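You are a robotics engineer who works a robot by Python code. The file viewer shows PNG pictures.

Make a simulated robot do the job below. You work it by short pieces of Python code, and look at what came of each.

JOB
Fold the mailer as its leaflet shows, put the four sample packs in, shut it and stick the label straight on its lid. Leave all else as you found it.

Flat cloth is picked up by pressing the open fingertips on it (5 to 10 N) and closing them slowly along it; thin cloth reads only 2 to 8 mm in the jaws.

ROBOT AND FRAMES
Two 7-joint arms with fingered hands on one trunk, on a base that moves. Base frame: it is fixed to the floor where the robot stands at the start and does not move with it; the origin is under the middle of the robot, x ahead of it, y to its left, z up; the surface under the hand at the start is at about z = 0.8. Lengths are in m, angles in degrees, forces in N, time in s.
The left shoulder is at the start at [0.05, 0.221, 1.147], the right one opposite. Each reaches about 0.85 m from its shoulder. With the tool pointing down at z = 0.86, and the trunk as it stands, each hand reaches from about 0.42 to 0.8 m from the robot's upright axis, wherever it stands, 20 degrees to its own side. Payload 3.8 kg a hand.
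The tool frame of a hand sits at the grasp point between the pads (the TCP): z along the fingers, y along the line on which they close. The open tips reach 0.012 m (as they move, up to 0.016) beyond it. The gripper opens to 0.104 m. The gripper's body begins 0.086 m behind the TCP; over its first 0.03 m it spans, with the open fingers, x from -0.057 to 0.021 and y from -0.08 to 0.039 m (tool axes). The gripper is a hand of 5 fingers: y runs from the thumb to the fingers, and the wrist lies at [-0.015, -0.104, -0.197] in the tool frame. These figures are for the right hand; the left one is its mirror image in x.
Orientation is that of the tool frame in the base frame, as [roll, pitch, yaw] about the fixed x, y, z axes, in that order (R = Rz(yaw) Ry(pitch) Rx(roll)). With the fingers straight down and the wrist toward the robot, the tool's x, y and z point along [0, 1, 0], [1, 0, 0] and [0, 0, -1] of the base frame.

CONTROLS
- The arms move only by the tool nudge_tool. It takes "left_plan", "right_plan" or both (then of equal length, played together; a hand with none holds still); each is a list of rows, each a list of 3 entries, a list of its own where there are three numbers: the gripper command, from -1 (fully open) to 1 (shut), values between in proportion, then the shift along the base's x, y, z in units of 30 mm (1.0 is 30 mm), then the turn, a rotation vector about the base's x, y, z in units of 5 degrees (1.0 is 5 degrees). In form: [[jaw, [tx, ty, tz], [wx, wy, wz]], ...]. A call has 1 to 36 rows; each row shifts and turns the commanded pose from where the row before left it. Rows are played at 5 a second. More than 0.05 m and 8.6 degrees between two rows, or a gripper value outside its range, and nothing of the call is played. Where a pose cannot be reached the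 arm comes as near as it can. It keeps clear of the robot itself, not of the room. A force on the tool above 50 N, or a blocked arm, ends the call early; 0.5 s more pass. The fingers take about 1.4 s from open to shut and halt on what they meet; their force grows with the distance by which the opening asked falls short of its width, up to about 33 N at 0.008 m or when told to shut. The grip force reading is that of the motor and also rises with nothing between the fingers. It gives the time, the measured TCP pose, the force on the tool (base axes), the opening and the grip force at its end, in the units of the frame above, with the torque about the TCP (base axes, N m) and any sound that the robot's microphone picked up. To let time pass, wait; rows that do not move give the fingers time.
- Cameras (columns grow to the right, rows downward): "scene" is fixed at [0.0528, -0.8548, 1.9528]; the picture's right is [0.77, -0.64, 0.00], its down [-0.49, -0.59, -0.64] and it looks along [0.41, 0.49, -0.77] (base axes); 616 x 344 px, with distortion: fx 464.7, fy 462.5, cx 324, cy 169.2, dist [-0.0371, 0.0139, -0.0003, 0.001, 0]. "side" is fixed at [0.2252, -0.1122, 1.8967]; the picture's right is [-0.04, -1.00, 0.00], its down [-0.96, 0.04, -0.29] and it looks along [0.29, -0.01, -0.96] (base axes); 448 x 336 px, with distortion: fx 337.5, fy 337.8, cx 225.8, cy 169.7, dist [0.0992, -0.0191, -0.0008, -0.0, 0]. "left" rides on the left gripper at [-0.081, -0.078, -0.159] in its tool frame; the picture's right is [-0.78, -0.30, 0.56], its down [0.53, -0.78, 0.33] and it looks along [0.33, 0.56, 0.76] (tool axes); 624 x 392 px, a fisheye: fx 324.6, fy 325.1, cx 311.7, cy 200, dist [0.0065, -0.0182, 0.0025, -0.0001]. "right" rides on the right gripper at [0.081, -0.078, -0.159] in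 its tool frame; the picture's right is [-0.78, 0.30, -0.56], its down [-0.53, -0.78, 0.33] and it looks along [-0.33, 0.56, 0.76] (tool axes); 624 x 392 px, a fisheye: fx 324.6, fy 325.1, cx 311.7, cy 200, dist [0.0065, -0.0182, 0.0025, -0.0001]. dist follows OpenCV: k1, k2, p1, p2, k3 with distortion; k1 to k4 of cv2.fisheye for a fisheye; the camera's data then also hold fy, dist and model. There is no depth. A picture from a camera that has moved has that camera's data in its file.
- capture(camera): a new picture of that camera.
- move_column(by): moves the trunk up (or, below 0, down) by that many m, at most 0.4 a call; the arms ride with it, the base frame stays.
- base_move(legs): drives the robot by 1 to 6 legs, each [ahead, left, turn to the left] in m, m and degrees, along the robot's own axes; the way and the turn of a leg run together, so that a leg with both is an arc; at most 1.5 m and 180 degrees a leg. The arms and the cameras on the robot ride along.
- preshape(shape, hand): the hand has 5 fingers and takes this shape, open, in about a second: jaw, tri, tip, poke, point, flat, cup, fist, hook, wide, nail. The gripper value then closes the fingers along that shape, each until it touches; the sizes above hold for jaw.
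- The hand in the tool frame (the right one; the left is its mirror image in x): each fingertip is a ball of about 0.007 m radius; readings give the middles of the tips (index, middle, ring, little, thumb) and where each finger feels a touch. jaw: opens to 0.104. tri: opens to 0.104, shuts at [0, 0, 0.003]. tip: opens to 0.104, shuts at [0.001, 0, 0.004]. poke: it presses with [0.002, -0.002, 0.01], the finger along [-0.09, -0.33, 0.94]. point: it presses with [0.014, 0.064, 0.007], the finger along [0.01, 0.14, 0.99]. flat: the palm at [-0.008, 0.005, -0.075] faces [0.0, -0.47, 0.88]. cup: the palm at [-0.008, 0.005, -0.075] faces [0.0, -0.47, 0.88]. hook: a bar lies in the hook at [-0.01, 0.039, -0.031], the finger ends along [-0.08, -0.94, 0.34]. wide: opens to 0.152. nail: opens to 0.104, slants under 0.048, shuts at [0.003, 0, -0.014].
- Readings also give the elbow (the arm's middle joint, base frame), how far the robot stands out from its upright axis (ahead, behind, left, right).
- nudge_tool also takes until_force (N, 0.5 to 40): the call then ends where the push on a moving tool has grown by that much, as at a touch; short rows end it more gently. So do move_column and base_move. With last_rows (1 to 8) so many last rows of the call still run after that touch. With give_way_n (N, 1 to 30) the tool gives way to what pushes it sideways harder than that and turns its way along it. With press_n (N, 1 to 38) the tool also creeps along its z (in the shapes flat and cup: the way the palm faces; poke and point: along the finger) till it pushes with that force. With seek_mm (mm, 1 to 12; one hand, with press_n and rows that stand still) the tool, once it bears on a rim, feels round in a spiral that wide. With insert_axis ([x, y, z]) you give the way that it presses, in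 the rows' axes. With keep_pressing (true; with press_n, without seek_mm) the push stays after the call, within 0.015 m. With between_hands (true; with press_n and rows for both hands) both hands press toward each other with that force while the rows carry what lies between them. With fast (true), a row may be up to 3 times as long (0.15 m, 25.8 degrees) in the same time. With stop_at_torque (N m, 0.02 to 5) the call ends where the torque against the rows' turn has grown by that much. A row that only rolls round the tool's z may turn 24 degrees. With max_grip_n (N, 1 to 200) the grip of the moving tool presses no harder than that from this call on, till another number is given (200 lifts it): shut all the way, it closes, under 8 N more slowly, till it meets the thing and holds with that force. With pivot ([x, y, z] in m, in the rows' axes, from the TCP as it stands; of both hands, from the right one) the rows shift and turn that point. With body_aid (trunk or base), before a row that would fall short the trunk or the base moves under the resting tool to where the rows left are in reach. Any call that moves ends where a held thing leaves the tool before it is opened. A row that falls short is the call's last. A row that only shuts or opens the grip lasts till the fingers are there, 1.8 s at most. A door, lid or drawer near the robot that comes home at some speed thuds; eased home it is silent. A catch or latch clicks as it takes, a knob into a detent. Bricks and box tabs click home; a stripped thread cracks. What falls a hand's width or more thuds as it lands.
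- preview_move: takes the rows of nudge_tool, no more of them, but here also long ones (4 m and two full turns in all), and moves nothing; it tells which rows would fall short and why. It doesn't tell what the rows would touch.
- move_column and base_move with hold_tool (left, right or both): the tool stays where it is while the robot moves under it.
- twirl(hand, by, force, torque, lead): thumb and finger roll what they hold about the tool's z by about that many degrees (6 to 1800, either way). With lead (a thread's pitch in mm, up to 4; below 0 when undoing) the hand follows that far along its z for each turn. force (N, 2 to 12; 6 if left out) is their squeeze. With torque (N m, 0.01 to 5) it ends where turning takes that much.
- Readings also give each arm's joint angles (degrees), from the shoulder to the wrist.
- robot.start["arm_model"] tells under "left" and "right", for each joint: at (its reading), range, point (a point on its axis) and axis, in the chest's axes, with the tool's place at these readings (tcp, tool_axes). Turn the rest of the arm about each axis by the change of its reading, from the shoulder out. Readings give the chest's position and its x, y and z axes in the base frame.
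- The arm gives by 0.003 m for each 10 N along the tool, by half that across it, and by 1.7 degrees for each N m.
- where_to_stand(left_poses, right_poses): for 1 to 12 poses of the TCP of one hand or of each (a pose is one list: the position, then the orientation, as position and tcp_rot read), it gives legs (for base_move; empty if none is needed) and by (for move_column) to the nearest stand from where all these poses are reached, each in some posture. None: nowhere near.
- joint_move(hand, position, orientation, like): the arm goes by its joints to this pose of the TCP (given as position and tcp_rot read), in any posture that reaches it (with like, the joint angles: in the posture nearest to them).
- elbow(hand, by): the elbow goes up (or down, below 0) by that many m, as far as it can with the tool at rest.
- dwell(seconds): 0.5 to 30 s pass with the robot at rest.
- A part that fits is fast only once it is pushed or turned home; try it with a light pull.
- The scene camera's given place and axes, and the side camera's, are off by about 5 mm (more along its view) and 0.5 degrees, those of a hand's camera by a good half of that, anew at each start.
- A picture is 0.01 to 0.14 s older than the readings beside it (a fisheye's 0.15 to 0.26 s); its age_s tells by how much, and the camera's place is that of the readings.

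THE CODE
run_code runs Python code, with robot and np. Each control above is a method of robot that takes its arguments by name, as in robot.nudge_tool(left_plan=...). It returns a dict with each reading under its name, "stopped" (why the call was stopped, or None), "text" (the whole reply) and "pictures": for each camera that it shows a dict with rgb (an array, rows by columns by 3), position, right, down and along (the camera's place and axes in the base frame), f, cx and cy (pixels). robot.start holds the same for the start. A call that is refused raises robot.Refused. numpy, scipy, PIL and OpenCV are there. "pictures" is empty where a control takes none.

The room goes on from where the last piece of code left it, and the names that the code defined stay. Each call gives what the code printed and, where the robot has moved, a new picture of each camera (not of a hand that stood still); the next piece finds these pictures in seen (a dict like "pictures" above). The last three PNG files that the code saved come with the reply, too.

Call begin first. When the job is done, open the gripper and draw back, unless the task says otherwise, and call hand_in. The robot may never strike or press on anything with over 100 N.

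Request:
begin()

```text
The code runs in /workdir/runs/start0.
clock: 0.0
left_position: [0.4236, 0.3779, 0.9192]
left_tcp_rot: [180.0, 0.1, 89.9]
left_contact_force: [-0.6, 0.2, 0.4]
left_torque: [-0.01, -0.03, 0.01]
left_opening: 0.104
left_gripper_force: 0.0
left_shape: jaw
left_fingertips: [[-0.0058, 0.058, 0.002], [0.0108, 0.0591, 0.004], [0.0282, 0.0605, -0.0006], [0.0431, 0.0566, -0.0192], [-0.0003, -0.0594, 0.0025]]
left_joint angles: [1.9, 38.1, 26.5, 129.3, 45.2, -92.5, 6.9]
left_elbow: [0.0531, 0.4109, 0.9236]
right_position: [0.4956, -0.0389, 0.9205]
right_tcp_rot: [180.0, 0.0, 90.0]
right_contact_force: [0.2, -0.1, 0.3]
right_torque: [0.01, -0.01, 0.01]
right_opening: 0.1036
right_gripper_force: 0.1
right_shape: jaw
right_fingertips: [[0.0063, 0.0579, 0.003], [-0.011, 0.0594, 0.0041], [-0.0281, 0.0594, 0.0001], [-0.0434, 0.0566, -0.0189], [0.0003, -0.0592, 0.0015]]
right_joint angles: [91.2, 36.6, -87.8, 116.0, -132.3, 84.1, -99.0]
right_elbow: [0.3013, -0.3689, 1.1166]
trunk travel left (down, up): [-0.225, 0.231]
robot x, y, heading: [0.0038, 0.003, -0.0]
stands out: [0.572, 0.316, 0.482, 0.428]
chest position: [0.0102, -0.0001, 1.152]
chest axes: [[0.99, 0.0, -0.141], [0.0, 1.0, -0.0001], [0.141, 0.0001, 0.99]]
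at 0 s; pictures: scene, right, left, side
```

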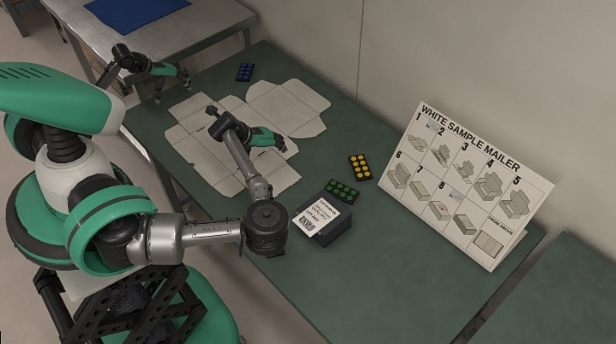

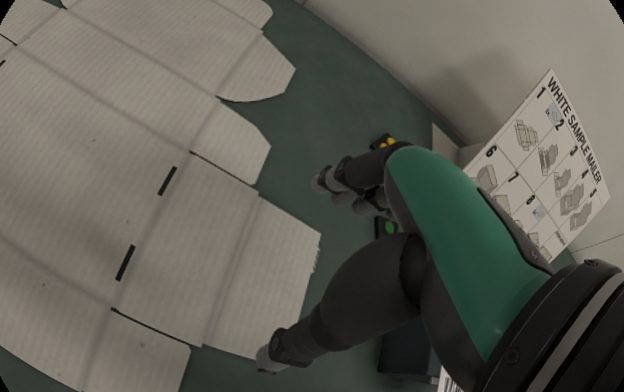

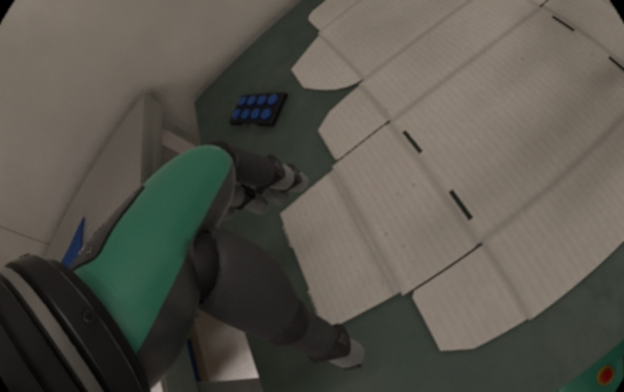

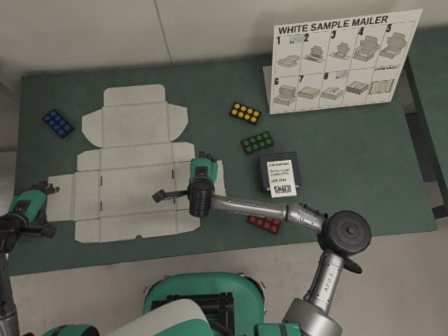

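```python
import cv2, numpy as np
from PIL import Image
print(robot.start.keys())
P=robot.start['pictures']
for k,v in P.items():
    print(k,{a:b for a,b in v.items() if a!='rgb'})
print(robot.start['arm_model'])
def save(img,name,s=1,box=None):
    if box is not None:
        img=img[box[1]:box[3],box[0]:box[2]]
    im=cv2.resize(img,None,fx=s,fy=s,interpolation=cv2.INTER_CUBIC)
    Image.fromarray(im).save(name)
save(P['side']['rgb'],'a.png',3)
save(P['scene']['rgb'],'b.png',6,(370,90,570,280))
save(P['side']['rgb'],'c.png',7,(260,0,430,120))
```

```text
dict_keys(['stopped', 'text', 'clock', 'left_position', 'left_tcp_rot', 'left_contact_force', 'left_torque', 'left_opening', 'left_gripper_force', 'left_shape', 'left_fingertips', 'left_joint angles', 'left_elbow', 'right_position', 'right_tcp_rot', 'right_contact_force', 'right_torque', 'right_opening', 'right_gripper_force', 'right_shape', 'right_fingertips', 'right_joint angles', 'right_elbow', 'trunk travel left (down, up)', 'robot x, y, heading', 'stands out', 'chest position', 'chest axes', 'pictures', 'arm_model'])
scene {'position': array([ 0.0528, -0.8548,  1.9528]), 'right': array([ 0.7716, -0.6361,  0.    ]), 'down': array([-0.4896, -0.5938, -0.6385]), 'along': array([ 0.4062,  0.4927, -0.7696]), 'f': 464.7, 'cx': 324.0, 'cy': 169.2, 'fy': 462.5, 'dist': array([-0.0371,  0.0139, -0.0003,  0.001 ,  0.    ]), 'model': 'radial', 'age_s': 0.06}
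right {'position': array([0.4171, 0.0407, 1.0796]), 'right': array([ 0.2962, -0.7764,  0.5562]), 'down': array([-0.7773, -0.5344, -0.332 ]), 'along': array([ 0.5551, -0.334 , -0.7618]), 'f': 324.6, 'cx': 311.7, 'cy': 200.0, 'fy': 325.1, 'dist': array([ 0.0065, -0.0182,  0.0025, -0.0001]), 'model': 'fisheye', 'age_s': 0.215}
left {'position': array([0.3445, 0.2971, 1.0804]), 'right': array([-0.2964, -0.7761, -0.5566]), 'down': array([-0.7765,  0.5351, -0.3326]), 'along': array([ 0.556 ,  0.3336, -0.7613]), 'f': 324.6, 'cx': 311.7, 'cy': 200.0, 'fy': 325.1, 'dist': array([ 0.0065, -0.0182,  0.0025, -0.0001]), 'model': 'fisheye', 'age_s': 0.237}
side {'position': array([ 0.2252, -0.1122,  1.8967]), 'right': array([-0.0375, -0.9993,  0.    ]), 'down': array([-0.9562,  0.0359, -0.2904]), 'along': array([ 0.2902, -0.0109, -0.9569]), 'f': 337.5, 'cx': 225.8, 'cy': 169.7, 'fy': 337.8, 'dist': array([ 0.0992, -0.0191, -0.0008, -0.    ,  0.    ]), 'model': 'radial', 'age_s': 0.059}
{'left': {'at': [1.87, 38.12, 26.52, 129.31, 45.16, -92.54, 6.86], 'range': [[-66.0, 170.0], [-23.0, 147.0], [-147.0, 147.0], [2.0, 144.0], [-164.0, 164.0], [-115.0, 115.0], [-172.0, 172.0]], 'point': [[0.0397, 0.152, 0.0002], [0.0397, 0.221, 0.0002], [0.042, 0.2751, -0.0686], [0.0734, 0.4117, -0.2203], [0.1608, 0.4199, -0.1556], [0.3099, 0.3933, 0.0081], [0.3489, 0.3933, -0.0307]], 'axis': [[0.0, -1.0, -0.0001], [0.9995, 0.0, 0.0328], [-0.0258, -0.6174, 0.7862], [0.4644, -0.7039, -0.5375], [-0.6686, 0.1194, -0.7339], [-0.0844, -0.9928, -0.0845], [-0.7084, 0.0001, 0.7058]], 'slides': [False, False, False, False, False, False, False], 'tcp': [0.4411, 0.3782, -0.1724], 'tool_axes': [[0.0001, 1.0, 0.0], [0.99, -0.0001, 0.1409], [0.1409, -0.0001, -0.99]]}, 'right': {'at': [91.19, 36.57, -87.81, 115.96, -132.29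, 84.11, -99.03], 'range': [[-66.0, 170.0], [-23.0, 147.0], [-147.0, 147.0], [2.0, 144.0], [-164.0, 164.0], [-115.0, 115.0], [-172.0, 172.0]], 'point': [[0.0397, -0.1522, 0.0002], [0.0397, -0.2212, 0.0002], [0.1101, -0.2734, 0.0017], [0.2918, -0.3714, 0.0066], [0.34, -0.2737, 0.0118], [0.3808, -0.0546, 0.0203], [0.4198, -0.0546, -0.0185]], 'axis': [[0.0, -1.0, -0.0001], [0.0211, 0.0001, -0.9998], [0.803, -0.5957, 0.0169], [-0.0438, -0.0307, 0.9986], [0.1828, 0.9824, 0.0382], [-0.6971, 0.1569, -0.6996], [0.7084, 0.0001, -0.7058]], 'slides': [False, False, False, False, False, False, False], 'tcp': [0.512, -0.0396, -0.1603], 'tool_axes': [[0.0, 1.0, 0.0001], [0.99, 0.0, 0.141], [0.141, 0.0001, -0.99]]}}
at 0 s; pictures: a.png, b.png, c.png
```

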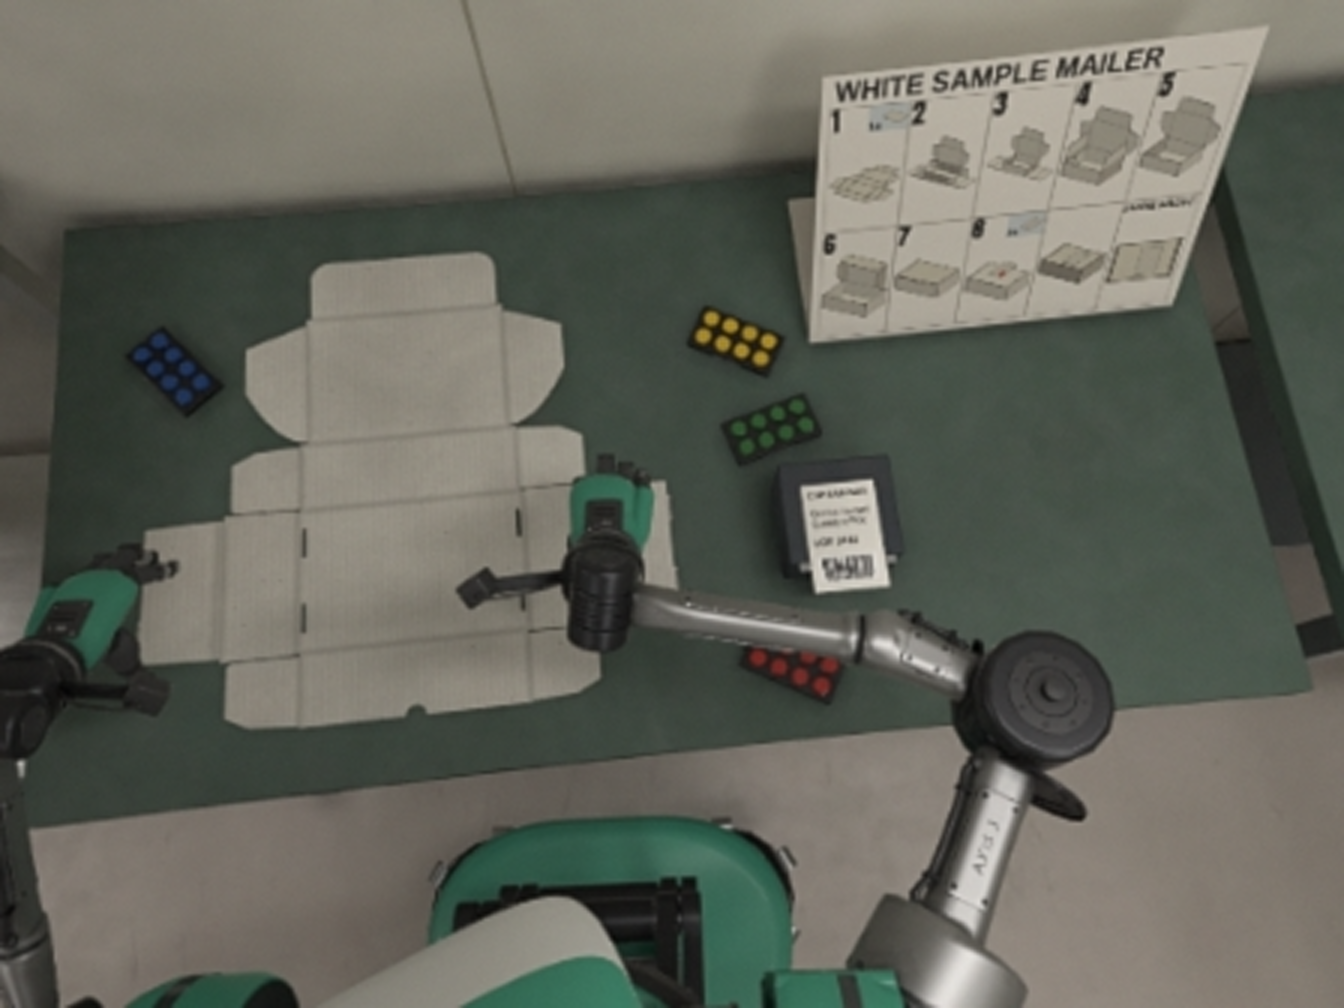

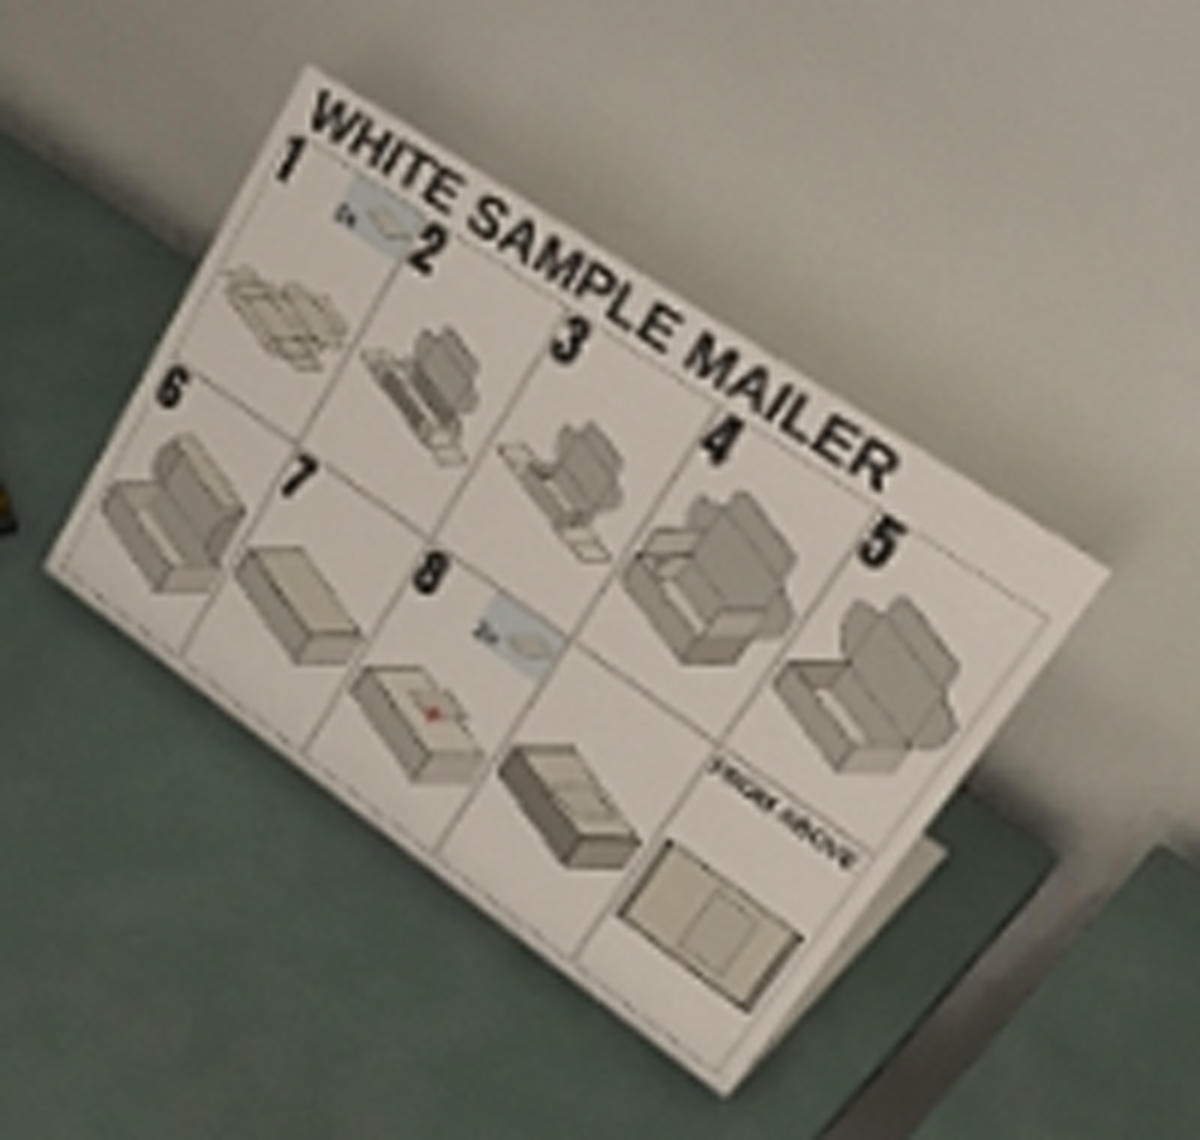

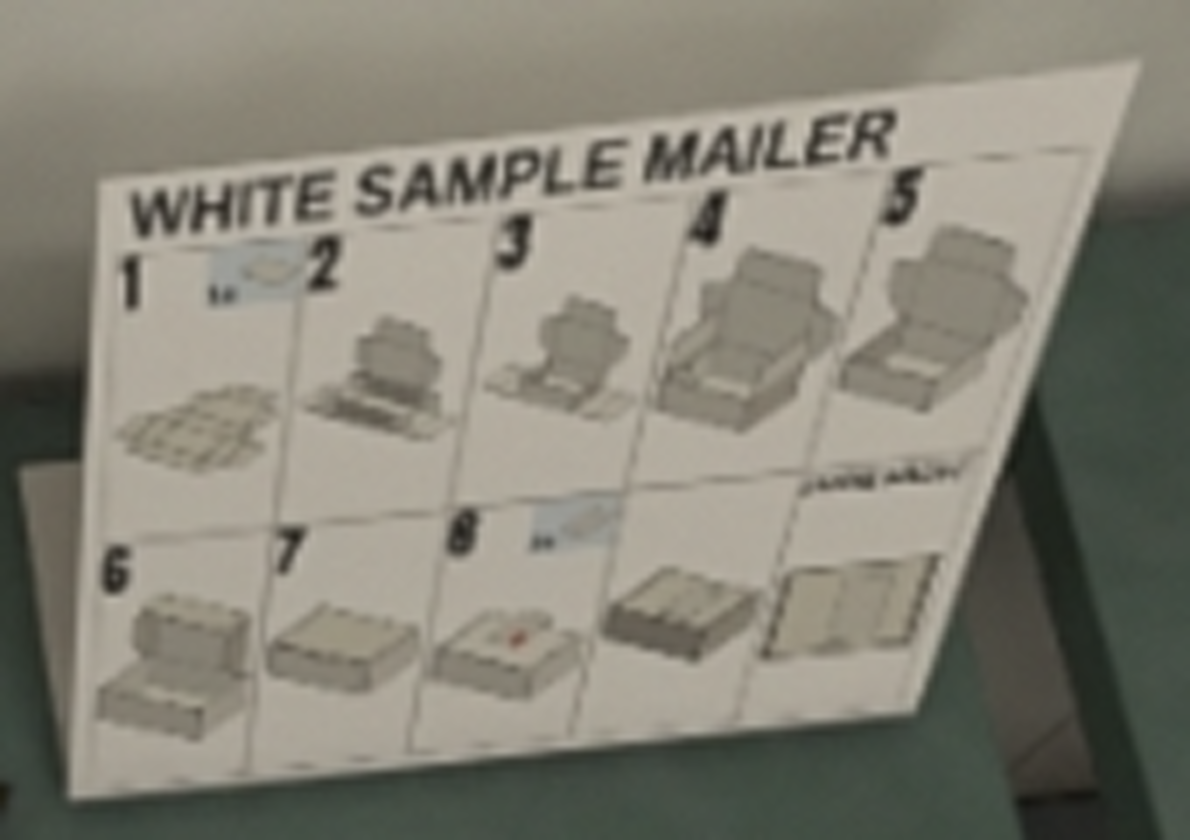

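```python
from scipy.spatial.transform import Rotation as Rot
np.set_printoptions(precision=4,suppress=True,linewidth=160)
def KD(c):
    K=np.array([[c['f'],0,c['cx']],[0,c.get('fy',c['f']),c['cy']],[0,0,1.]])
    return K,np.array(c['dist'],float)
def ray(c,uv):
    K,D=KD(c); uv=np.array(uv,float).reshape(-1,1,2)
    if c['model']=='fisheye': n=cv2.fisheye.undistortPoints(uv,K,D)
    else: n=cv2.undistortPoints(uv,K,D)
    n=n.reshape(-1,2)
    d=n[:,:1]*c['right']+n[:,1:]*c['down']+c['along']
    return d/np.linalg.norm(d,axis=1,keepdims=True)
def bp(c,uv,z):
    d=ray(c,uv); t=(z-c['position'][2])/d[:,2]
    return c['position']+d*t[:,None]
def proj(c,X):
    X=np.array(X,float).reshape(-1,3)-c['position']
    Xc=np.stack([X@c['right'],X@c['down'],X@c['along']],1)
    K,D=KD(c)
    if c['model']=='fisheye':
        r=np.hypot(Xc[:,0],Xc[:,1])+1e-12; th=np.arctan2(r,Xc[:,2])
        td=th*(1+D[0]*th**2+D[1]*th**4+D[2]*th**6+D[3]*th**8)
        return np.stack([K[0,0]*td*Xc[:,0]/r+K[0,2],K[1,1]*td*Xc[:,1]/r+K[1,2]],1)
    x=Xc[:,0]/Xc[:,2]; y=Xc[:,1]/Xc[:,2]; r2=x*x+y*y
    k=1+D[0]*r2+D[1]*r2**2+D[4]*r2**3
    xd=x*k+2*D[2]*x*y+D[3]*(r2+2*x*x); yd=y*k+D[2]*(r2+2*y*y)+2*D[3]*x*y
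    return np.stack([K[0,0]*xd+K[0,2],K[1,1]*yd+K[1,2]],1)
def tri(obs):
    A=np.zeros((3,3));b=np.zeros(3);L=[]
    for c,uv in obs:
        d=ray(c,uv)[0]; M=np.eye(3)-np.outer(d,d); A+=M; b+=M@c['position']; L.append((M,c['position']))
    X=np.linalg.solve(A,b)
    return X,[float(np.linalg.norm(M@(X-p))) for M,p in L]
def ortho(c,z,x0,x1,y0,y1,res=0.0005,grid=0.05):
    # picture up = +x, picture left = +y
    xs=np.arange(x1,x0,-res); ys=np.arange(y1,y0,-res)
    X,Y=np.meshgrid(xs,ys,indexing='ij')
    uv=proj(c,np.stack([X.ravel(),Y.ravel(),np.full(X.size,z)],1)).reshape(X.shape+(2,)).astype(np.float32)
    im=cv2.remap(c['rgb'],uv[...,0],uv[...,1],cv2.INTER_CUBIC)
    im=np.ascontiguousarray(im)
    if grid:
        for x in np.arange(np.ceil(x0/grid)*grid,x1,grid):
            r=int(round((x1-x)/res)); cv2.line(im,(0,r),(12,r),(255,255,0),1); cv2.putText(im,'%.2f'%x,(14,r+4),0,0.4,(255,255,0),1)
            for y in np.arange(np.ceil(y0/grid)*grid,y1,grid):
                cc=int(round((y1-y)/res)); cv2.drawMarker(im,(cc,r),(255,0,0),cv2.MARKER_CROSS,6,1)
        for y in np.arange(np.ceil(y0/grid)*grid,y1,grid):
            cc=int(round((y1-y)/res)); cv2.line(im,(cc,0),(cc,12),(255,255,0),1); cv2.putText(im,'%.2f'%y,(cc-14,24),0,0.4,(255,255,0),1)
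    return im
S={k:v for k,v in robot.start.items() if k!='pictures'}
LOG=[]
def upd(r):
    for k,v in r.items():
        if k!='pictures': S[k]=v
    LOG.append({k:v for k,v in r.items() if k!='pictures'})
    return r
def pose(h):
    return np.array(S[h+'_position'],float),Rot.from_euler('xyz',S[h+'_tcp_rot'],degrees=True)
print(robot.start['text'])
print([m for m in dir(robot) if not m.startswith('_')])
save(ortho(P['side'],0.8,0.3,0.9,-0.45,0.5,0.00075),'a.png')
save(ortho(P['right'],0.8,0.3,0.9,-0.2,0.45,0.00075),'b.png')
save(ortho(P['left'],0.8,0.3,0.9,-0.2,0.45,0.00075),'c.png')
```

```text
clock: 0.0
left_position: [0.4236, 0.3779, 0.9192]
left_tcp_rot: [180.0, 0.1, 89.9]
left_contact_force: [-0.6, 0.2, 0.4]
left_torque: [-0.01, -0.03, 0.01]
left_opening: 0.104
left_gripper_force: 0.0
left_shape: jaw
left_fingertips: [[-0.0058, 0.058, 0.002], [0.0108, 0.0591, 0.004], [0.0282, 0.0605, -0.0006], [0.0431, 0.0566, -0.0192], [-0.0003, -0.0594, 0.0025]]
left_joint angles: [1.9, 38.1, 26.5, 129.3, 45.2, -92.5, 6.9]
left_elbow: [0.0531, 0.4109, 0.9236]
right_position: [0.4956, -0.0389, 0.9205]
right_tcp_rot: [180.0, 0.0, 90.0]
right_contact_force: [0.2, -0.1, 0.3]
right_torque: [0.01, -0.01, 0.01]
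right_opening: 0.1036
right_gripper_force: 0.1
right_shape: jaw
right_fingertips: [[0.0063, 0.0579, 0.003], [-0.011, 0.0594, 0.0041], [-0.0281, 0.0594, 0.0001], [-0.0434, 0.0566, -0.0189], [0.0003, -0.0592, 0.0015]]
right_joint angles: [91.2, 36.6, -87.8, 116.0, -132.3, 84.1, -99.0]
right_elbow: [0.3013, -0.3689, 1.1166]
trunk travel left (down, up): [-0.225, 0.231]
robot x, y, heading: [0.0038, 0.003, -0.0]
stands out: [0.572, 0.316, 0.482, 0.428]
chest position: [0.0102, -0.0001, 1.152]
chest axes: [[0.99, 0.0, -0.141], [0.0, 1.0, -0.0001], [0.141, 0.0001, 0.99]]
['Refused', 'start']
at 0 s; pictures: a.png, b.png, c.png
```

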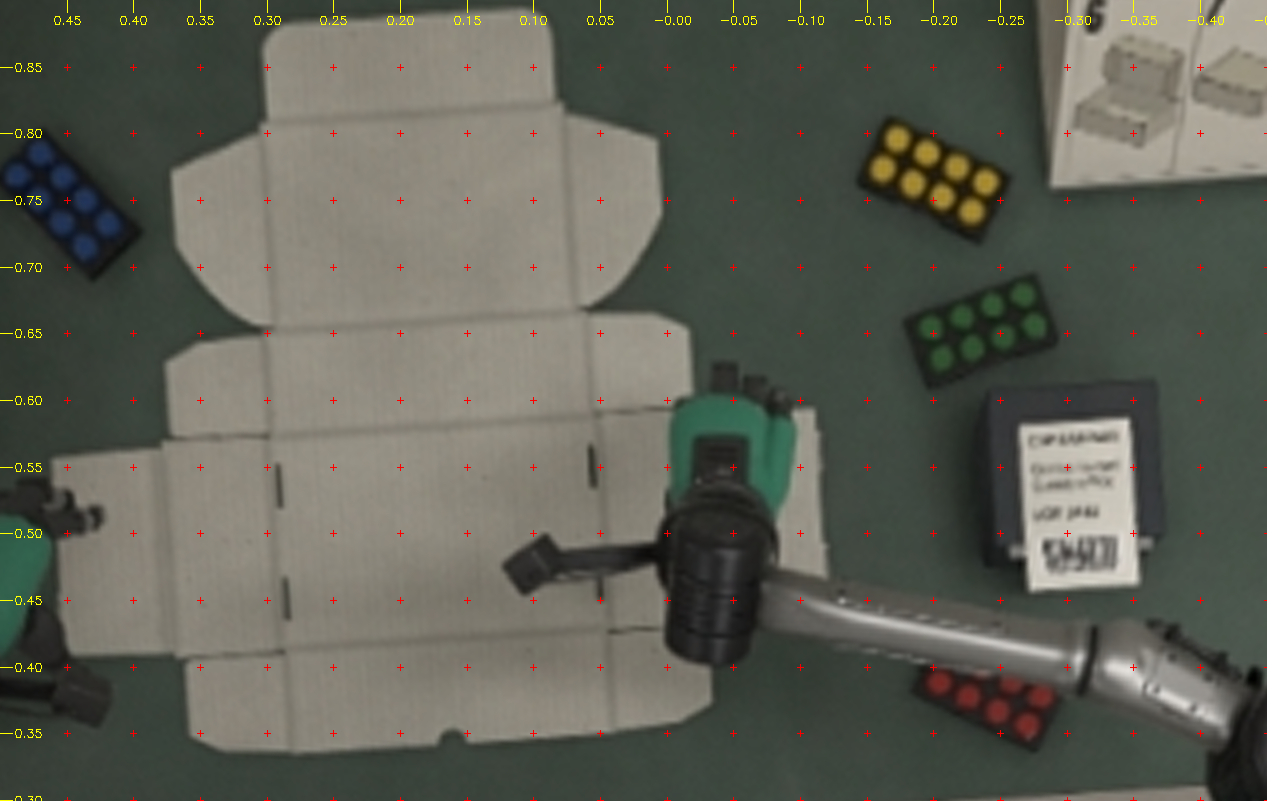

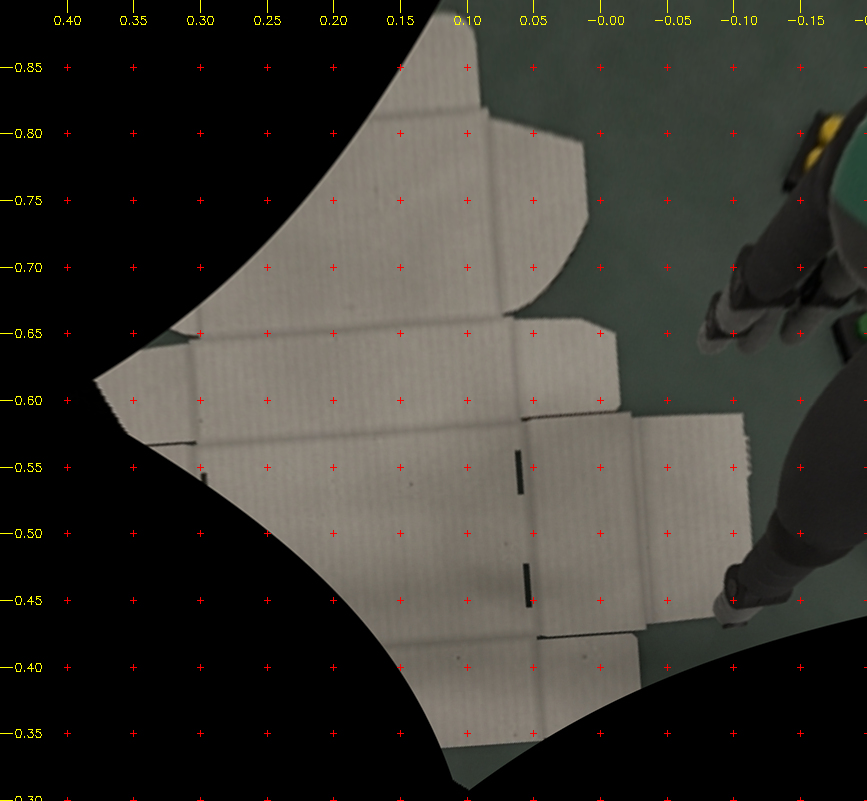

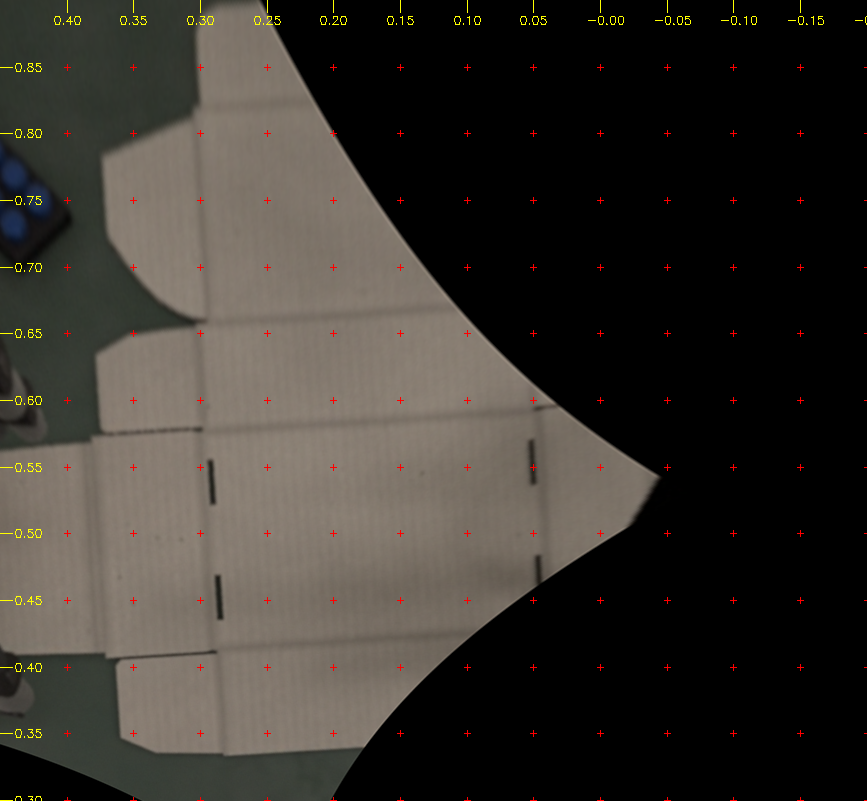

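```python
for a,b in [((823/3,78/3),(370+305/6,90+67/6)),((1269/3,27/3),(370+1110/6,90+570/6)),((1172/3,305/3),(370+724/6,90+1097/6)),((810/3,342/3),(370+46/6,90+570/6))]:
    print(tri([(P['side'],np.array(a)-0.33),(P['scene'],np.array(b)-0.42)]))
G={'left':-1.0,'right':-1.0}
R0=Rot.from_euler('xyz',[180,0,90],degrees=True)
def rows_for(h,wps,step=0.03,astep=7.0,n=None,start=None):
    # wps: list of (pos or None, rot or None, grip or None[, nrows])
    p,R=pose(h) if start is None else start
    g=G[h]; rows=[]
    for w in wps:
        p2=p if w[0] is None else np.array(w[0],float)
        R2=R if w[1] is None else w[1]
        g=g if w[2] is None else w[2]
        rv=(R2*R.inv()).as_rotvec(degrees=True)
        k=max(1,int(np.ceil(np.linalg.norm(p2-p)/step-1e-6)),int(np.ceil(np.linalg.norm(rv)/astep-1e-6)))
        if len(w)>3: k=w[3]
        for i in range(k):
            rows.append([float(g),((p2-p)/k/0.03).tolist(),(rv/k/5).tolist()])
        p,R=p2,R2
    return rows
def brief(h):
    print('  %s p=%s rot=%s F=%s T=%s open=%.4f gf=%.1f'%(h[0].upper(),S[h+'_position'],S[h+'_tcp_rot'],S[h+'_contact_force'],S[h+'_torque'],S[h+'_opening'],S[h+'_gripper_force']))
KNOWN=None
def extra(r):
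    base=set(robot.start.keys())
    ex={k:v for k,v in r.items() if k not in base}
    if ex: print('  extra',ex)
    if r['stopped']: print('  STOPPED',r['stopped'])
def play(L=None,Rr=None,quiet=False,**kw):
    n=max(len(L or []),len(Rr or []))
    if L is not None: L=L+[[L[-1][0],[0,0,0],[0,0,0]]]*(n-len(L))
    if Rr is not None: Rr=Rr+[[Rr[-1][0],[0,0,0],[0,0,0]]]*(n-len(Rr))
    for i in range(0,n,36):
        a={}
        if L is not None: a['left_plan']=L[i:i+36]; G['left']=a['left_plan'][-1][0]
        if Rr is not None: a['right_plan']=Rr[i:i+36]; G['right']=a['right_plan'][-1][0]
        r=upd(robot.nudge_tool(**a,**kw))
        if not quiet: extra(r)
        if r['stopped']: break
    if not quiet:
        if L is not None: brief('left')
        if Rr is not None: brief('right')
    return r
def go(L=None,R=None,step=0.03,astep=7.0,**kw):
    return play(None if L is None else rows_for('left',L,step,astep),None if R is None else rows_for('right',R,step,astep),**kw)
def prev(L=None,R=None):
    a={}
    l=None if L is None else rows_for('left',L,9,400); r=None if R is None else rows_for('right',R,9,400)
    if l: a['left_plan']=l
    if r: a['right_plan']=r
    x=robot.preview_move(**a); print(x['text'][:900]); return x
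def cap(c):
    return robot.capture(camera=c)['pictures'][c]
r=go(L=[([0.45,0.40,1.05],R0,-1)],R=[([0.50,-0.15,1.05],R0,-1)])
print(r['text']); print(r['pictures'].keys())
```

```text
(array([ 0.8871, -0.273 ,  1.0801]), [0.0057903558953986325, 0.005790355895398864])
(array([ 0.912 , -0.6845,  1.084 ]), [0.005510164792230701, 0.005510164792230273])
(array([ 0.7653, -0.6945,  0.83  ]), [0.005814842052993904, 0.005814842052993898])
(array([ 0.742 , -0.2834,  0.824 ]), [0.005629186444650808, 0.005629186444650932])
  extra {"left joints allow a turn about the tool's z of": [100.0, -50.0], "right joints allow a turn about the tool's z of": [310.0, -40.0]}
  L p=[0.4507, 0.4018, 1.0479] rot=[-179.9, 0.1, 89.9] F=[-1.2, 0.4, -0.3] T=[-0.03, -0.01, 0.01] open=0.1040 gf=0.0
  R p=[0.4996, -0.1516, 1.0502] rot=[180.0, 0.0, 90.0] F=[0.3, 0.5, -0.2] T=[0.02, -0.03, 0.03] open=0.1036 gf=0.1
clock: 1.7
left_position: [0.4507, 0.4018, 1.0479]
left_tcp_rot: [-179.9, 0.1, 89.9]
left_contact_force: [-1.2, 0.4, -0.3]
left_torque: [-0.03, -0.01, 0.01]
left_opening: 0.104
left_gripper_force: 0.0
left_shape: jaw
left_fingertips: [[-0.0058, 0.058, 0.002], [0.0108, 0.0591, 0.004], [0.0282, 0.0605, -0.0006], [0.0431, 0.0566, -0.0192], [-0.0003, -0.0594, 0.0025]]
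left_joint angles: [23.4, 59.5, 20.0, 118.6, 63.0, -99.4, 15.3]
left_elbow: [0.1141, 0.478, 1.0203]
right_position: [0.4996, -0.1516, 1.0502]
right_tcp_rot: [180.0, 0.0, 90.0]
right_contact_force: [0.3, 0.5, -0.2]
right_torque: [0.02, -0.03, 0.03]
right_opening: 0.1036
right_gripper_force: 0.1
right_shape: jaw
right_fingertips: [[0.0063, 0.0579, 0.003], [-0.011, 0.0594, 0.0041], [-0.0281, 0.0594, 0.0001], [-0.0434, 0.0566, -0.0189], [0.0003, -0.0592, 0.0015]]
right_joint angles: [101.4, 55.2, -75.8, 119.6, -113.1, 87.1, -117.4]
right_elbow: [0.2403, -0.4446, 1.1642]
left joints allow a turn about the tool's z of: [100.0, -50.0]
right joints allow a turn about the tool's z of: [310.0, -40.0]
trunk travel left (down, up): [-0.225, 0.231]
robot x, y, heading: [0.0038, 0.003, -0.0]
stands out: [0.577, 0.316, 0.551, 0.514]
chest position: [0.0106, -0.0007, 1.1537]
chest axes: [[0.9901, 0.0001, -0.1403], [-0.0001, 1.0, 0.0001], [0.1403, -0.0001, 0.9901]]
dict_keys([])
at 2 s; pictures: scene, right, left, side
```

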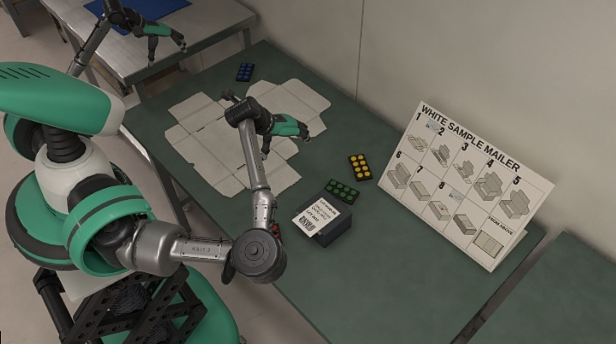

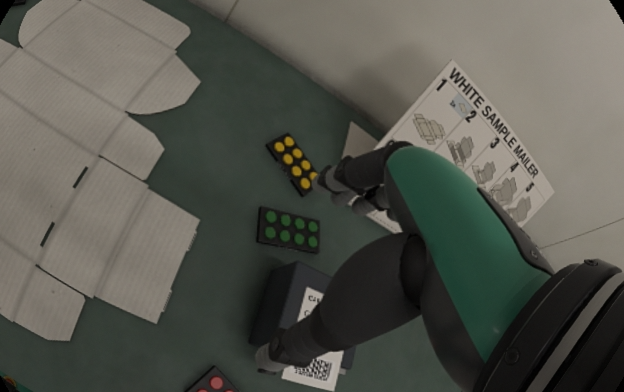

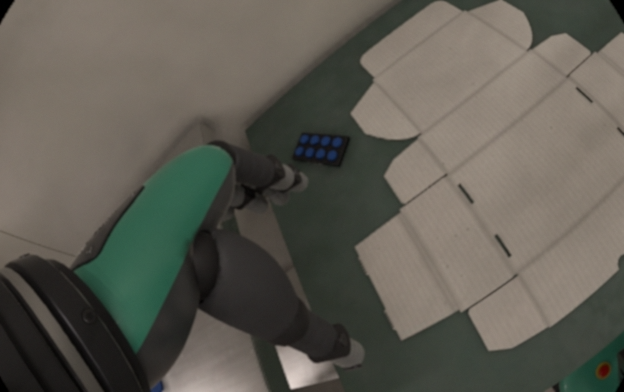

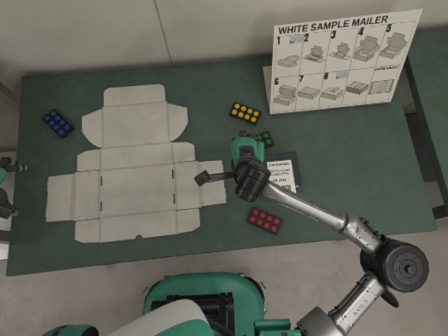

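```python
FLAT={k:v for k,v in seen.items()}
def rot(ax,a): return Rot.from_rotvec(np.array(ax,float)/np.linalg.norm(ax)*a,degrees=True)
X_,Y_,Z_=np.eye(3)
Rv=rot(Y_,-20)*R0
prev(R=[([0.68,-0.55,1.02],Rv,-1)])
r=go(R=[([0.55,-0.45,1.05],Rv,-1),([0.68,-0.55,1.02],Rv,-1)])
robot.dwell(seconds=0.5)
c=cap('right'); LF1=c
def plane_view(c,o,u,v,W,H,res):
    a=np.arange(0,W,res);b=np.arange(0,H,res)
    B,A=np.meshgrid(b,a,indexing='ij')
    X=np.array(o)+A[...,None]*np.array(u)+B[...,None]*np.array(v)
    uv=proj(c,X.reshape(-1,3)).reshape(A.shape+(2,)).astype(np.float32)
    return cv2.remap(c['rgb'],uv[...,0],uv[...,1],cv2.INTER_CUBIC)
o=np.array([0.8871,-0.273,1.0801]);u=np.array([0.912,-0.6845,1.084])-o;u/=np.linalg.norm(u);v=np.array([0.742,-0.2834,0.824])-o;v/=np.linalg.norm(v)
LFP=(o-0.02*u-0.02*v,u,v)
save(plane_view(c,*LFP,0.46,0.34,0.0003),'a.png')
```

```text
right hand would fall short: row 1 (row 1: joint 7 at its end (1 is at the shoulder); short by 0.078 m and 3.0 degrees; another posture of the arm reaches the last pose; with body_aid the robot looks for a place from which the rows are in reach)
right fingertips at the last pose, as now bent (base frame): [[0.736, -0.543, 1.038], [0.737, -0.56, 1.037], [0.735, -0.577, 1.041], [0.727, -0.592, 1.058], [0.625, -0.549, 0.999]]
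  extra {'right hand out of reach, approached as far as the arm can': 'row 14 (row 14: joint 7 at its end (1 is at the shoulder); short by 0.004 m and 0.0 degrees)', "right joints allow a turn about the tool's z of": [150.0, 0.0]}
  R p=[0.6123, -0.4947, 1.0372] rot=[160.1, -0.1, 89.8] F=[-1.5, 0.4, 0.2] T=[-0.02, 0.0, 0.03] open=0.1036 gf=0.0
at 6 s; pictures: scene, right, side, a.png
```

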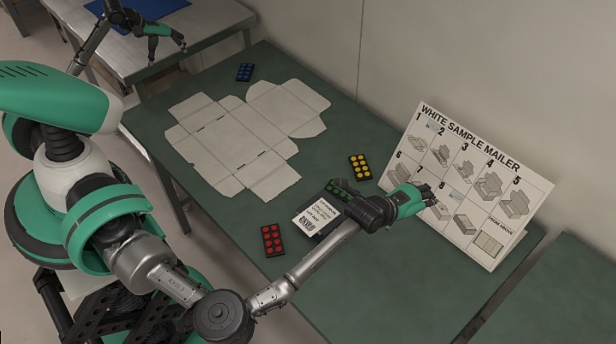

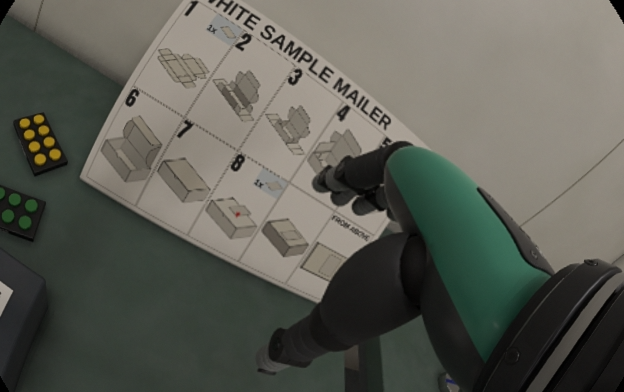

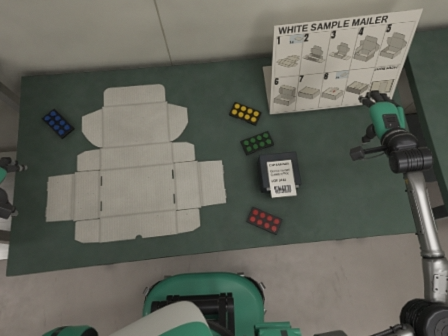

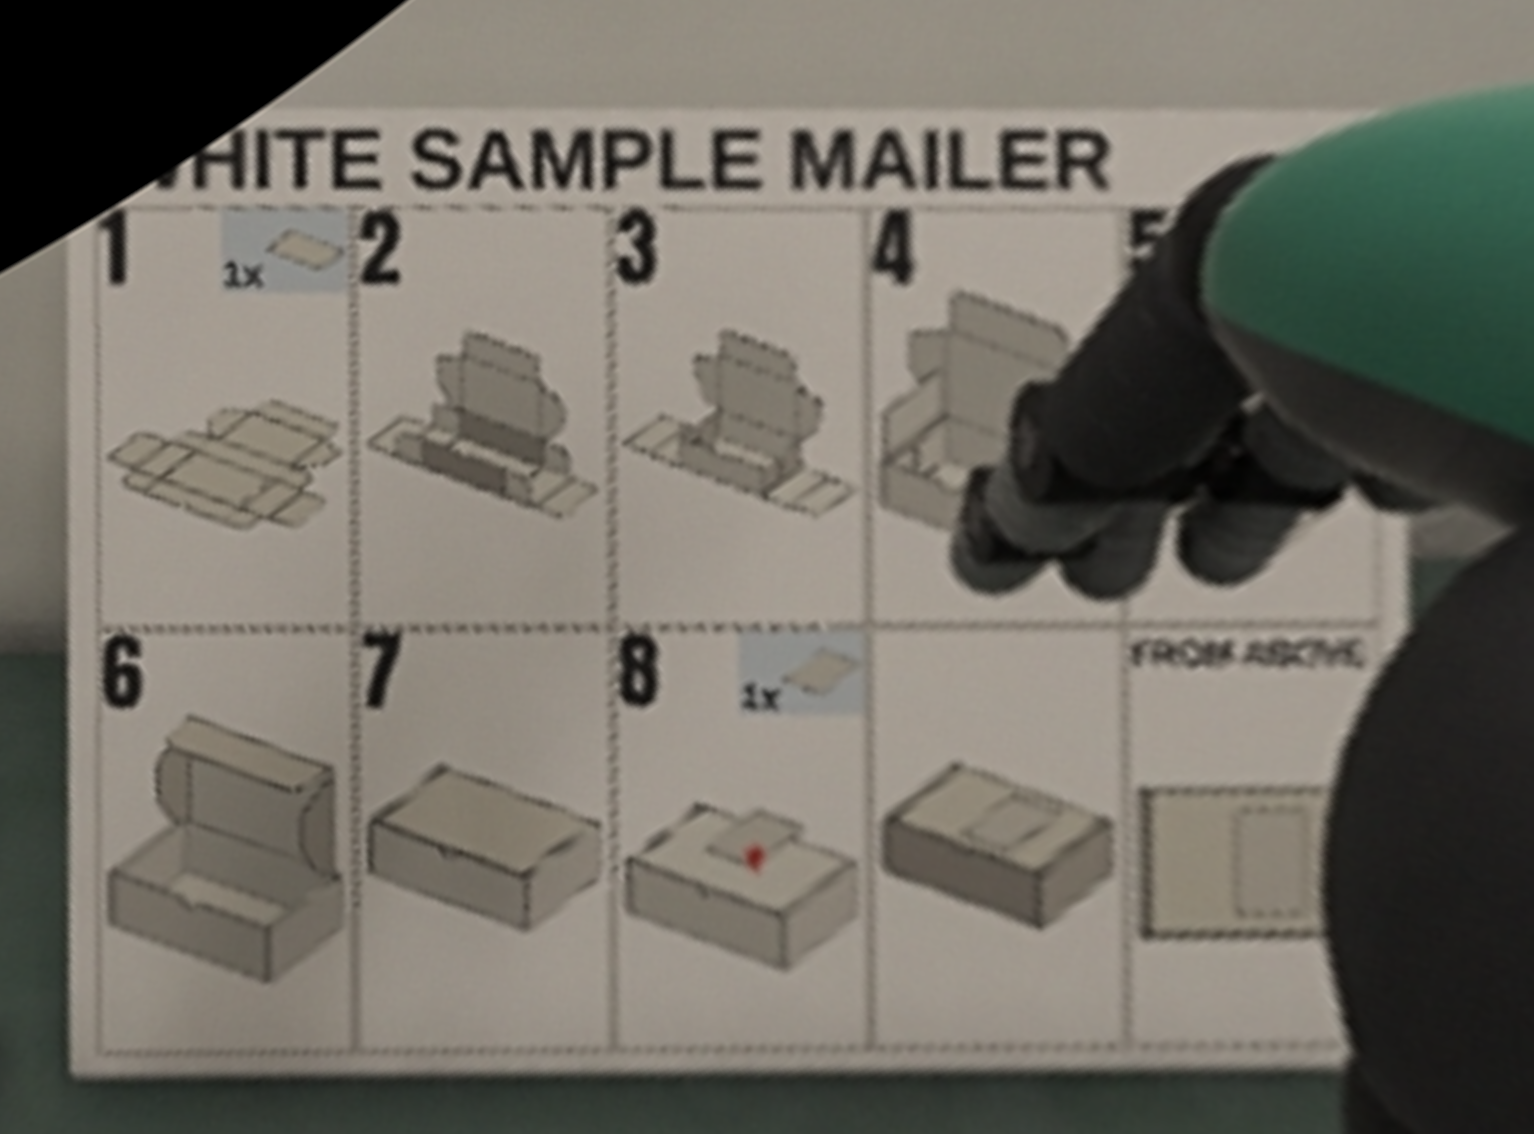

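```python
AM=robot.start['arm_model']
def fk_chest(h,q,full=False):
    m=AM[h]; R=np.eye(3); t=np.zeros(3); pts=[]; axs=[]
    for i in range(7):
        a=np.array(m['axis'][i]);a/=np.linalg.norm(a); p=np.array(m['point'][i])
        pts.append(R@p+t); axs.append(R@a)
        Ri=Rot.from_rotvec(a*np.radians(q[i]-m['at'][i])).as_matrix()
        t=R@(p-Ri@p)+t; R=R@Ri
    tp=R@np.array(m['tcp'])+t; TR=R@np.array(m['tool_axes']).T
    return (tp,TR,np.array(pts),np.array(axs))
def chest(): return np.array(S['chest position']),np.array(S['chest axes']).T
def fk(h,q,ch=None):
    c,C=chest() if ch is None else ch
    tp,TR,pts,axs=fk_chest(h,q)
    return c+C@tp,C@TR,c+pts@C.T,axs@C.T
for h in ['left','right']:
    tp,TR,pts,axs=fk(h,S[h+'_joint angles']); print(h,S[h+'_joint angles'],tp,S[h+'_position'],Rot.from_matrix(TR).as_euler('xyz',degrees=True),S[h+'_tcp_rot']); print(pts)
def ik(h,p,R,q0,ch=None,it=60):
    q=np.array(q0,float); rg=np.array(AM[h]['range']); Rm=R.as_matrix()
    for k in range(it):
        tp,TR,pts,axs=fk(h,q,ch)
        e=np.r_[np.array(p)-tp,0.2*Rot.from_matrix(Rm@TR.T).as_rotvec()]
        if np.linalg.norm(e)<2e-4: break
        J=np.vstack([np.cross(axs,tp-pts).T,0.2*axs.T])
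        act=np.ones(7,bool)
        for _ in range(3):
            Ja=J*act; dq=Ja.T@np.linalg.solve(Ja@Ja.T+1e-4*np.eye(6),e)
            bad=((q<=rg[:,0]+2.01)&(dq<0))|((q>=rg[:,1]-2.01)&(dq>0))
            if not bad.any(): break
            act&=~bad
        dq=np.degrees(dq); dq*=min(1,20/(np.abs(dq).max()+1e-9))
        q=np.clip(q+dq,rg[:,0]+2,rg[:,1]-2)
    return q,np.linalg.norm(e)
def iks(h,p,R,n=30,ch=None,show=6):
    rg=np.array(AM[h]['range']); rs=np.random.RandomState(0); out=[]
    for i in range(n):
        q,e=ik(h,p,R,rg[:,0]+(rg[:,1]-rg[:,0])*(0.15+0.7*rs.rand(7)),ch)
        if e<1e-3: out.append((np.min(np.minimum(q-rg[:,0],rg[:,1]-q)),q))
    out.sort(key=lambda a:-a[0])
    for m,q in out[:show]: print(round(m,1),np.round(q),'elbow',np.round(fk(h,q,ch)[2][3],2))
    return out
Rv2=rot(Z_,-18)*rot(Y_,-20)*R0
o=iks('right',[0.68,-0.62,1.02],Rv2)
prev(R=[([0.68,-0.62,1.02],Rv2,-1)])
```

```text
left [22.3, 59.2, 20.0, 118.6, 62.5, -98.7, 15.1] [0.4493 0.4017 1.0477] [0.4503, 0.4019, 1.0487] [-179.922     0.0172   89.9835] [180.0, 0.1, 89.9]
[[0.0473 0.1515 1.152 ]
 [0.0473 0.2205 1.152 ]
 [0.0586 0.2957 1.1086]
 [0.1096 0.4765 1.0227]
 [0.1953 0.4743 1.0901]
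 [0.3452 0.4169 1.245 ]
 [0.3782 0.4169 1.201 ]]
right [96.4, 81.8, -83.0, 86.3, -96.7, 39.0, -172.7] [ 0.6112 -0.496   1.0361] [0.6123, -0.4947, 1.0372] [160.0862  -0.0065  89.8554] [160.1, -0.1, 89.8]
[[ 0.0473 -0.1527  1.152 ]
 [ 0.0473 -0.2217  1.152 ]
 [ 0.0598 -0.3085  1.1517]
 [ 0.1181 -0.5065  1.1539]
 [ 0.2246 -0.5278  1.164 ]
 [ 0.4459 -0.5106  1.186 ]
 [ 0.4919 -0.5107  1.156 ]]
44.3 [ 70.  34.  17.  46.  19. -60. -21.] elbow [ 0.27 -0.39  1.07]
44.3 [ 69.  45.  -7.  46.  38. -55. -11.] elbow [ 0.24 -0.43  1.08]
44.3 [ 68.  41.   2.  46.  31. -57. -14.] elbow [ 0.25 -0.41  1.07]
44.3 [ 71.  51. -21.  46.  48. -51.  -6.] elbow [ 0.23 -0.44  1.09]
44.3 [ 71.  30.  25.  46.  12. -60. -25.] elbow [ 0.28 -0.38  1.07]
44.2 [ 68.  40.   5.  46.  29. -57. -15.] elbow [ 0.26 -0.41  1.07]
right hand would fall short: row 1 (row 1: joint 7 at its end (1 is at the shoulder); short by 0.008 m and 1.0 degrees; another posture of the arm reaches the last pose; with body_aid the robot looks for a place from which the rows are in reach)
right fingertips at the last pose, as now bent (base frame): [[0.735, -0.633, 1.036], [0.731, -0.65, 1.036], [0.724, -0.666, 1.04], [0.711, -0.677, 1.057], [0.628, -0.605, 0.997]]
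at 6 s; pictures: scene, side
```

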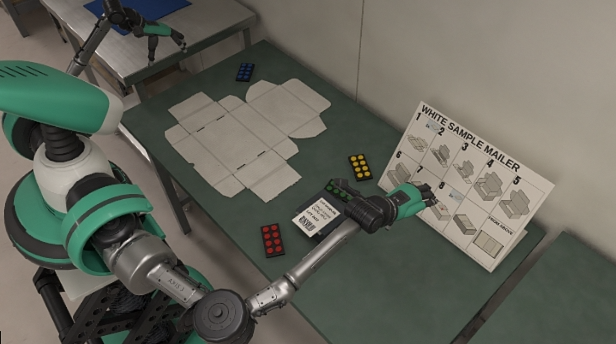

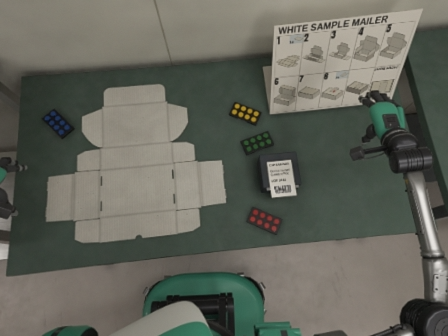

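```python
r=go(R=[([0.47,-0.36,1.12],Rv,-1)])
print(S['right_joint angles'])
q,e=ik('right',[0.47,-0.36,1.12],Rv,[30,50,20,110,60,-90,10]);print(q,e)
def jm(h,p,R,like=None):
    a={} if like is None else {'like':[float(x) for x in like]}
    r=upd(robot.joint_move(hand=h,position=[float(x) for x in p],orientation=R.as_euler('xyz',degrees=True).tolist(),**a)); extra(r); brief(h); print('  q',S[h+'_joint angles']); return r
try:
    jm('right',[0.47,-0.36,1.12],Rv,q)
except robot.Refused as ex: print(ex)
```

```text
extra {"right joints allow a turn about the tool's z of": [330.0, -10.0]}
  R p=[0.4688, -0.3633, 1.1197] rot=[160.1, 0.0, 89.8] F=[1.0, 0.6, -0.3] T=[0.01, 0.0, 0.01] open=0.1036 gf=0.1
[103.5, 99.9, -71.2, 129.1, -105.3, 60.5, -145.1]
[ 28.3463  53.1104  21.8792 129.1696  55.0082 -93.4361  19.4001] 5.966391663571952e-06
  R p=[0.4699, -0.3604, 1.1213] rot=[159.8, -0.1, 90.0] F=[0.3, -0.2, 1.1] T=[0.02, -0.01, -0.02] open=0.1036 gf=0.0
  q [56.4, 109.2, -32.2, 129.2, 79.0, -46.7, 39.3]
at 13 s; pictures: scene, right, side
```

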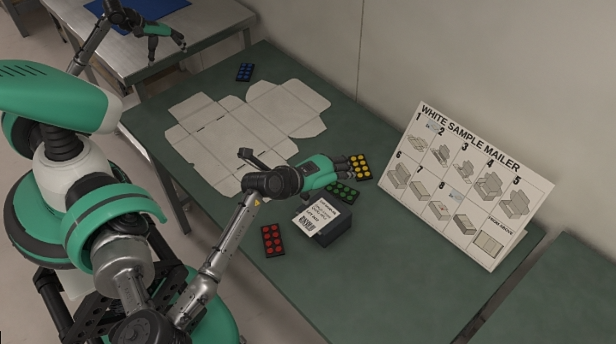

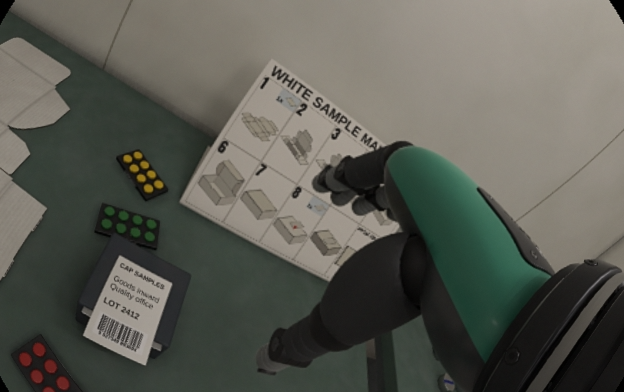

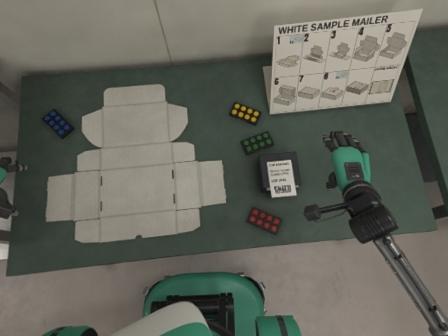

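```python
Rv2=rot(Z_,-15)*rot(Y_,-25)*R0
r=go(R=[([0.70,-0.66,1.05],Rv2,-1)])
print(S['right_joint angles'])
robot.dwell(seconds=0.5)
c=cap('right'); LF2=c
save(plane_view(c,*LFP,0.46,0.34,0.0003),'a.png')
```

```text
extra {'right hand out of reach, approached as far as the arm can': 'row 13 (row 13: the arm is stretched; short by 0.004 m and 0.0 degrees)', "right joints allow a turn about the tool's z of": [0.0, 0.0]}
  R p=[0.6982, -0.6561, 1.046] rot=[155.3, 0.2, 75.4] F=[-0.7, 0.3, -0.4] T=[0.02, 0.0, 0.02] open=0.1036 gf=0.1
[94.6, 43.9, -31.6, 11.9, 64.6, -41.9, -34.9]
at 18 s; pictures: scene, right, side, a.png
```

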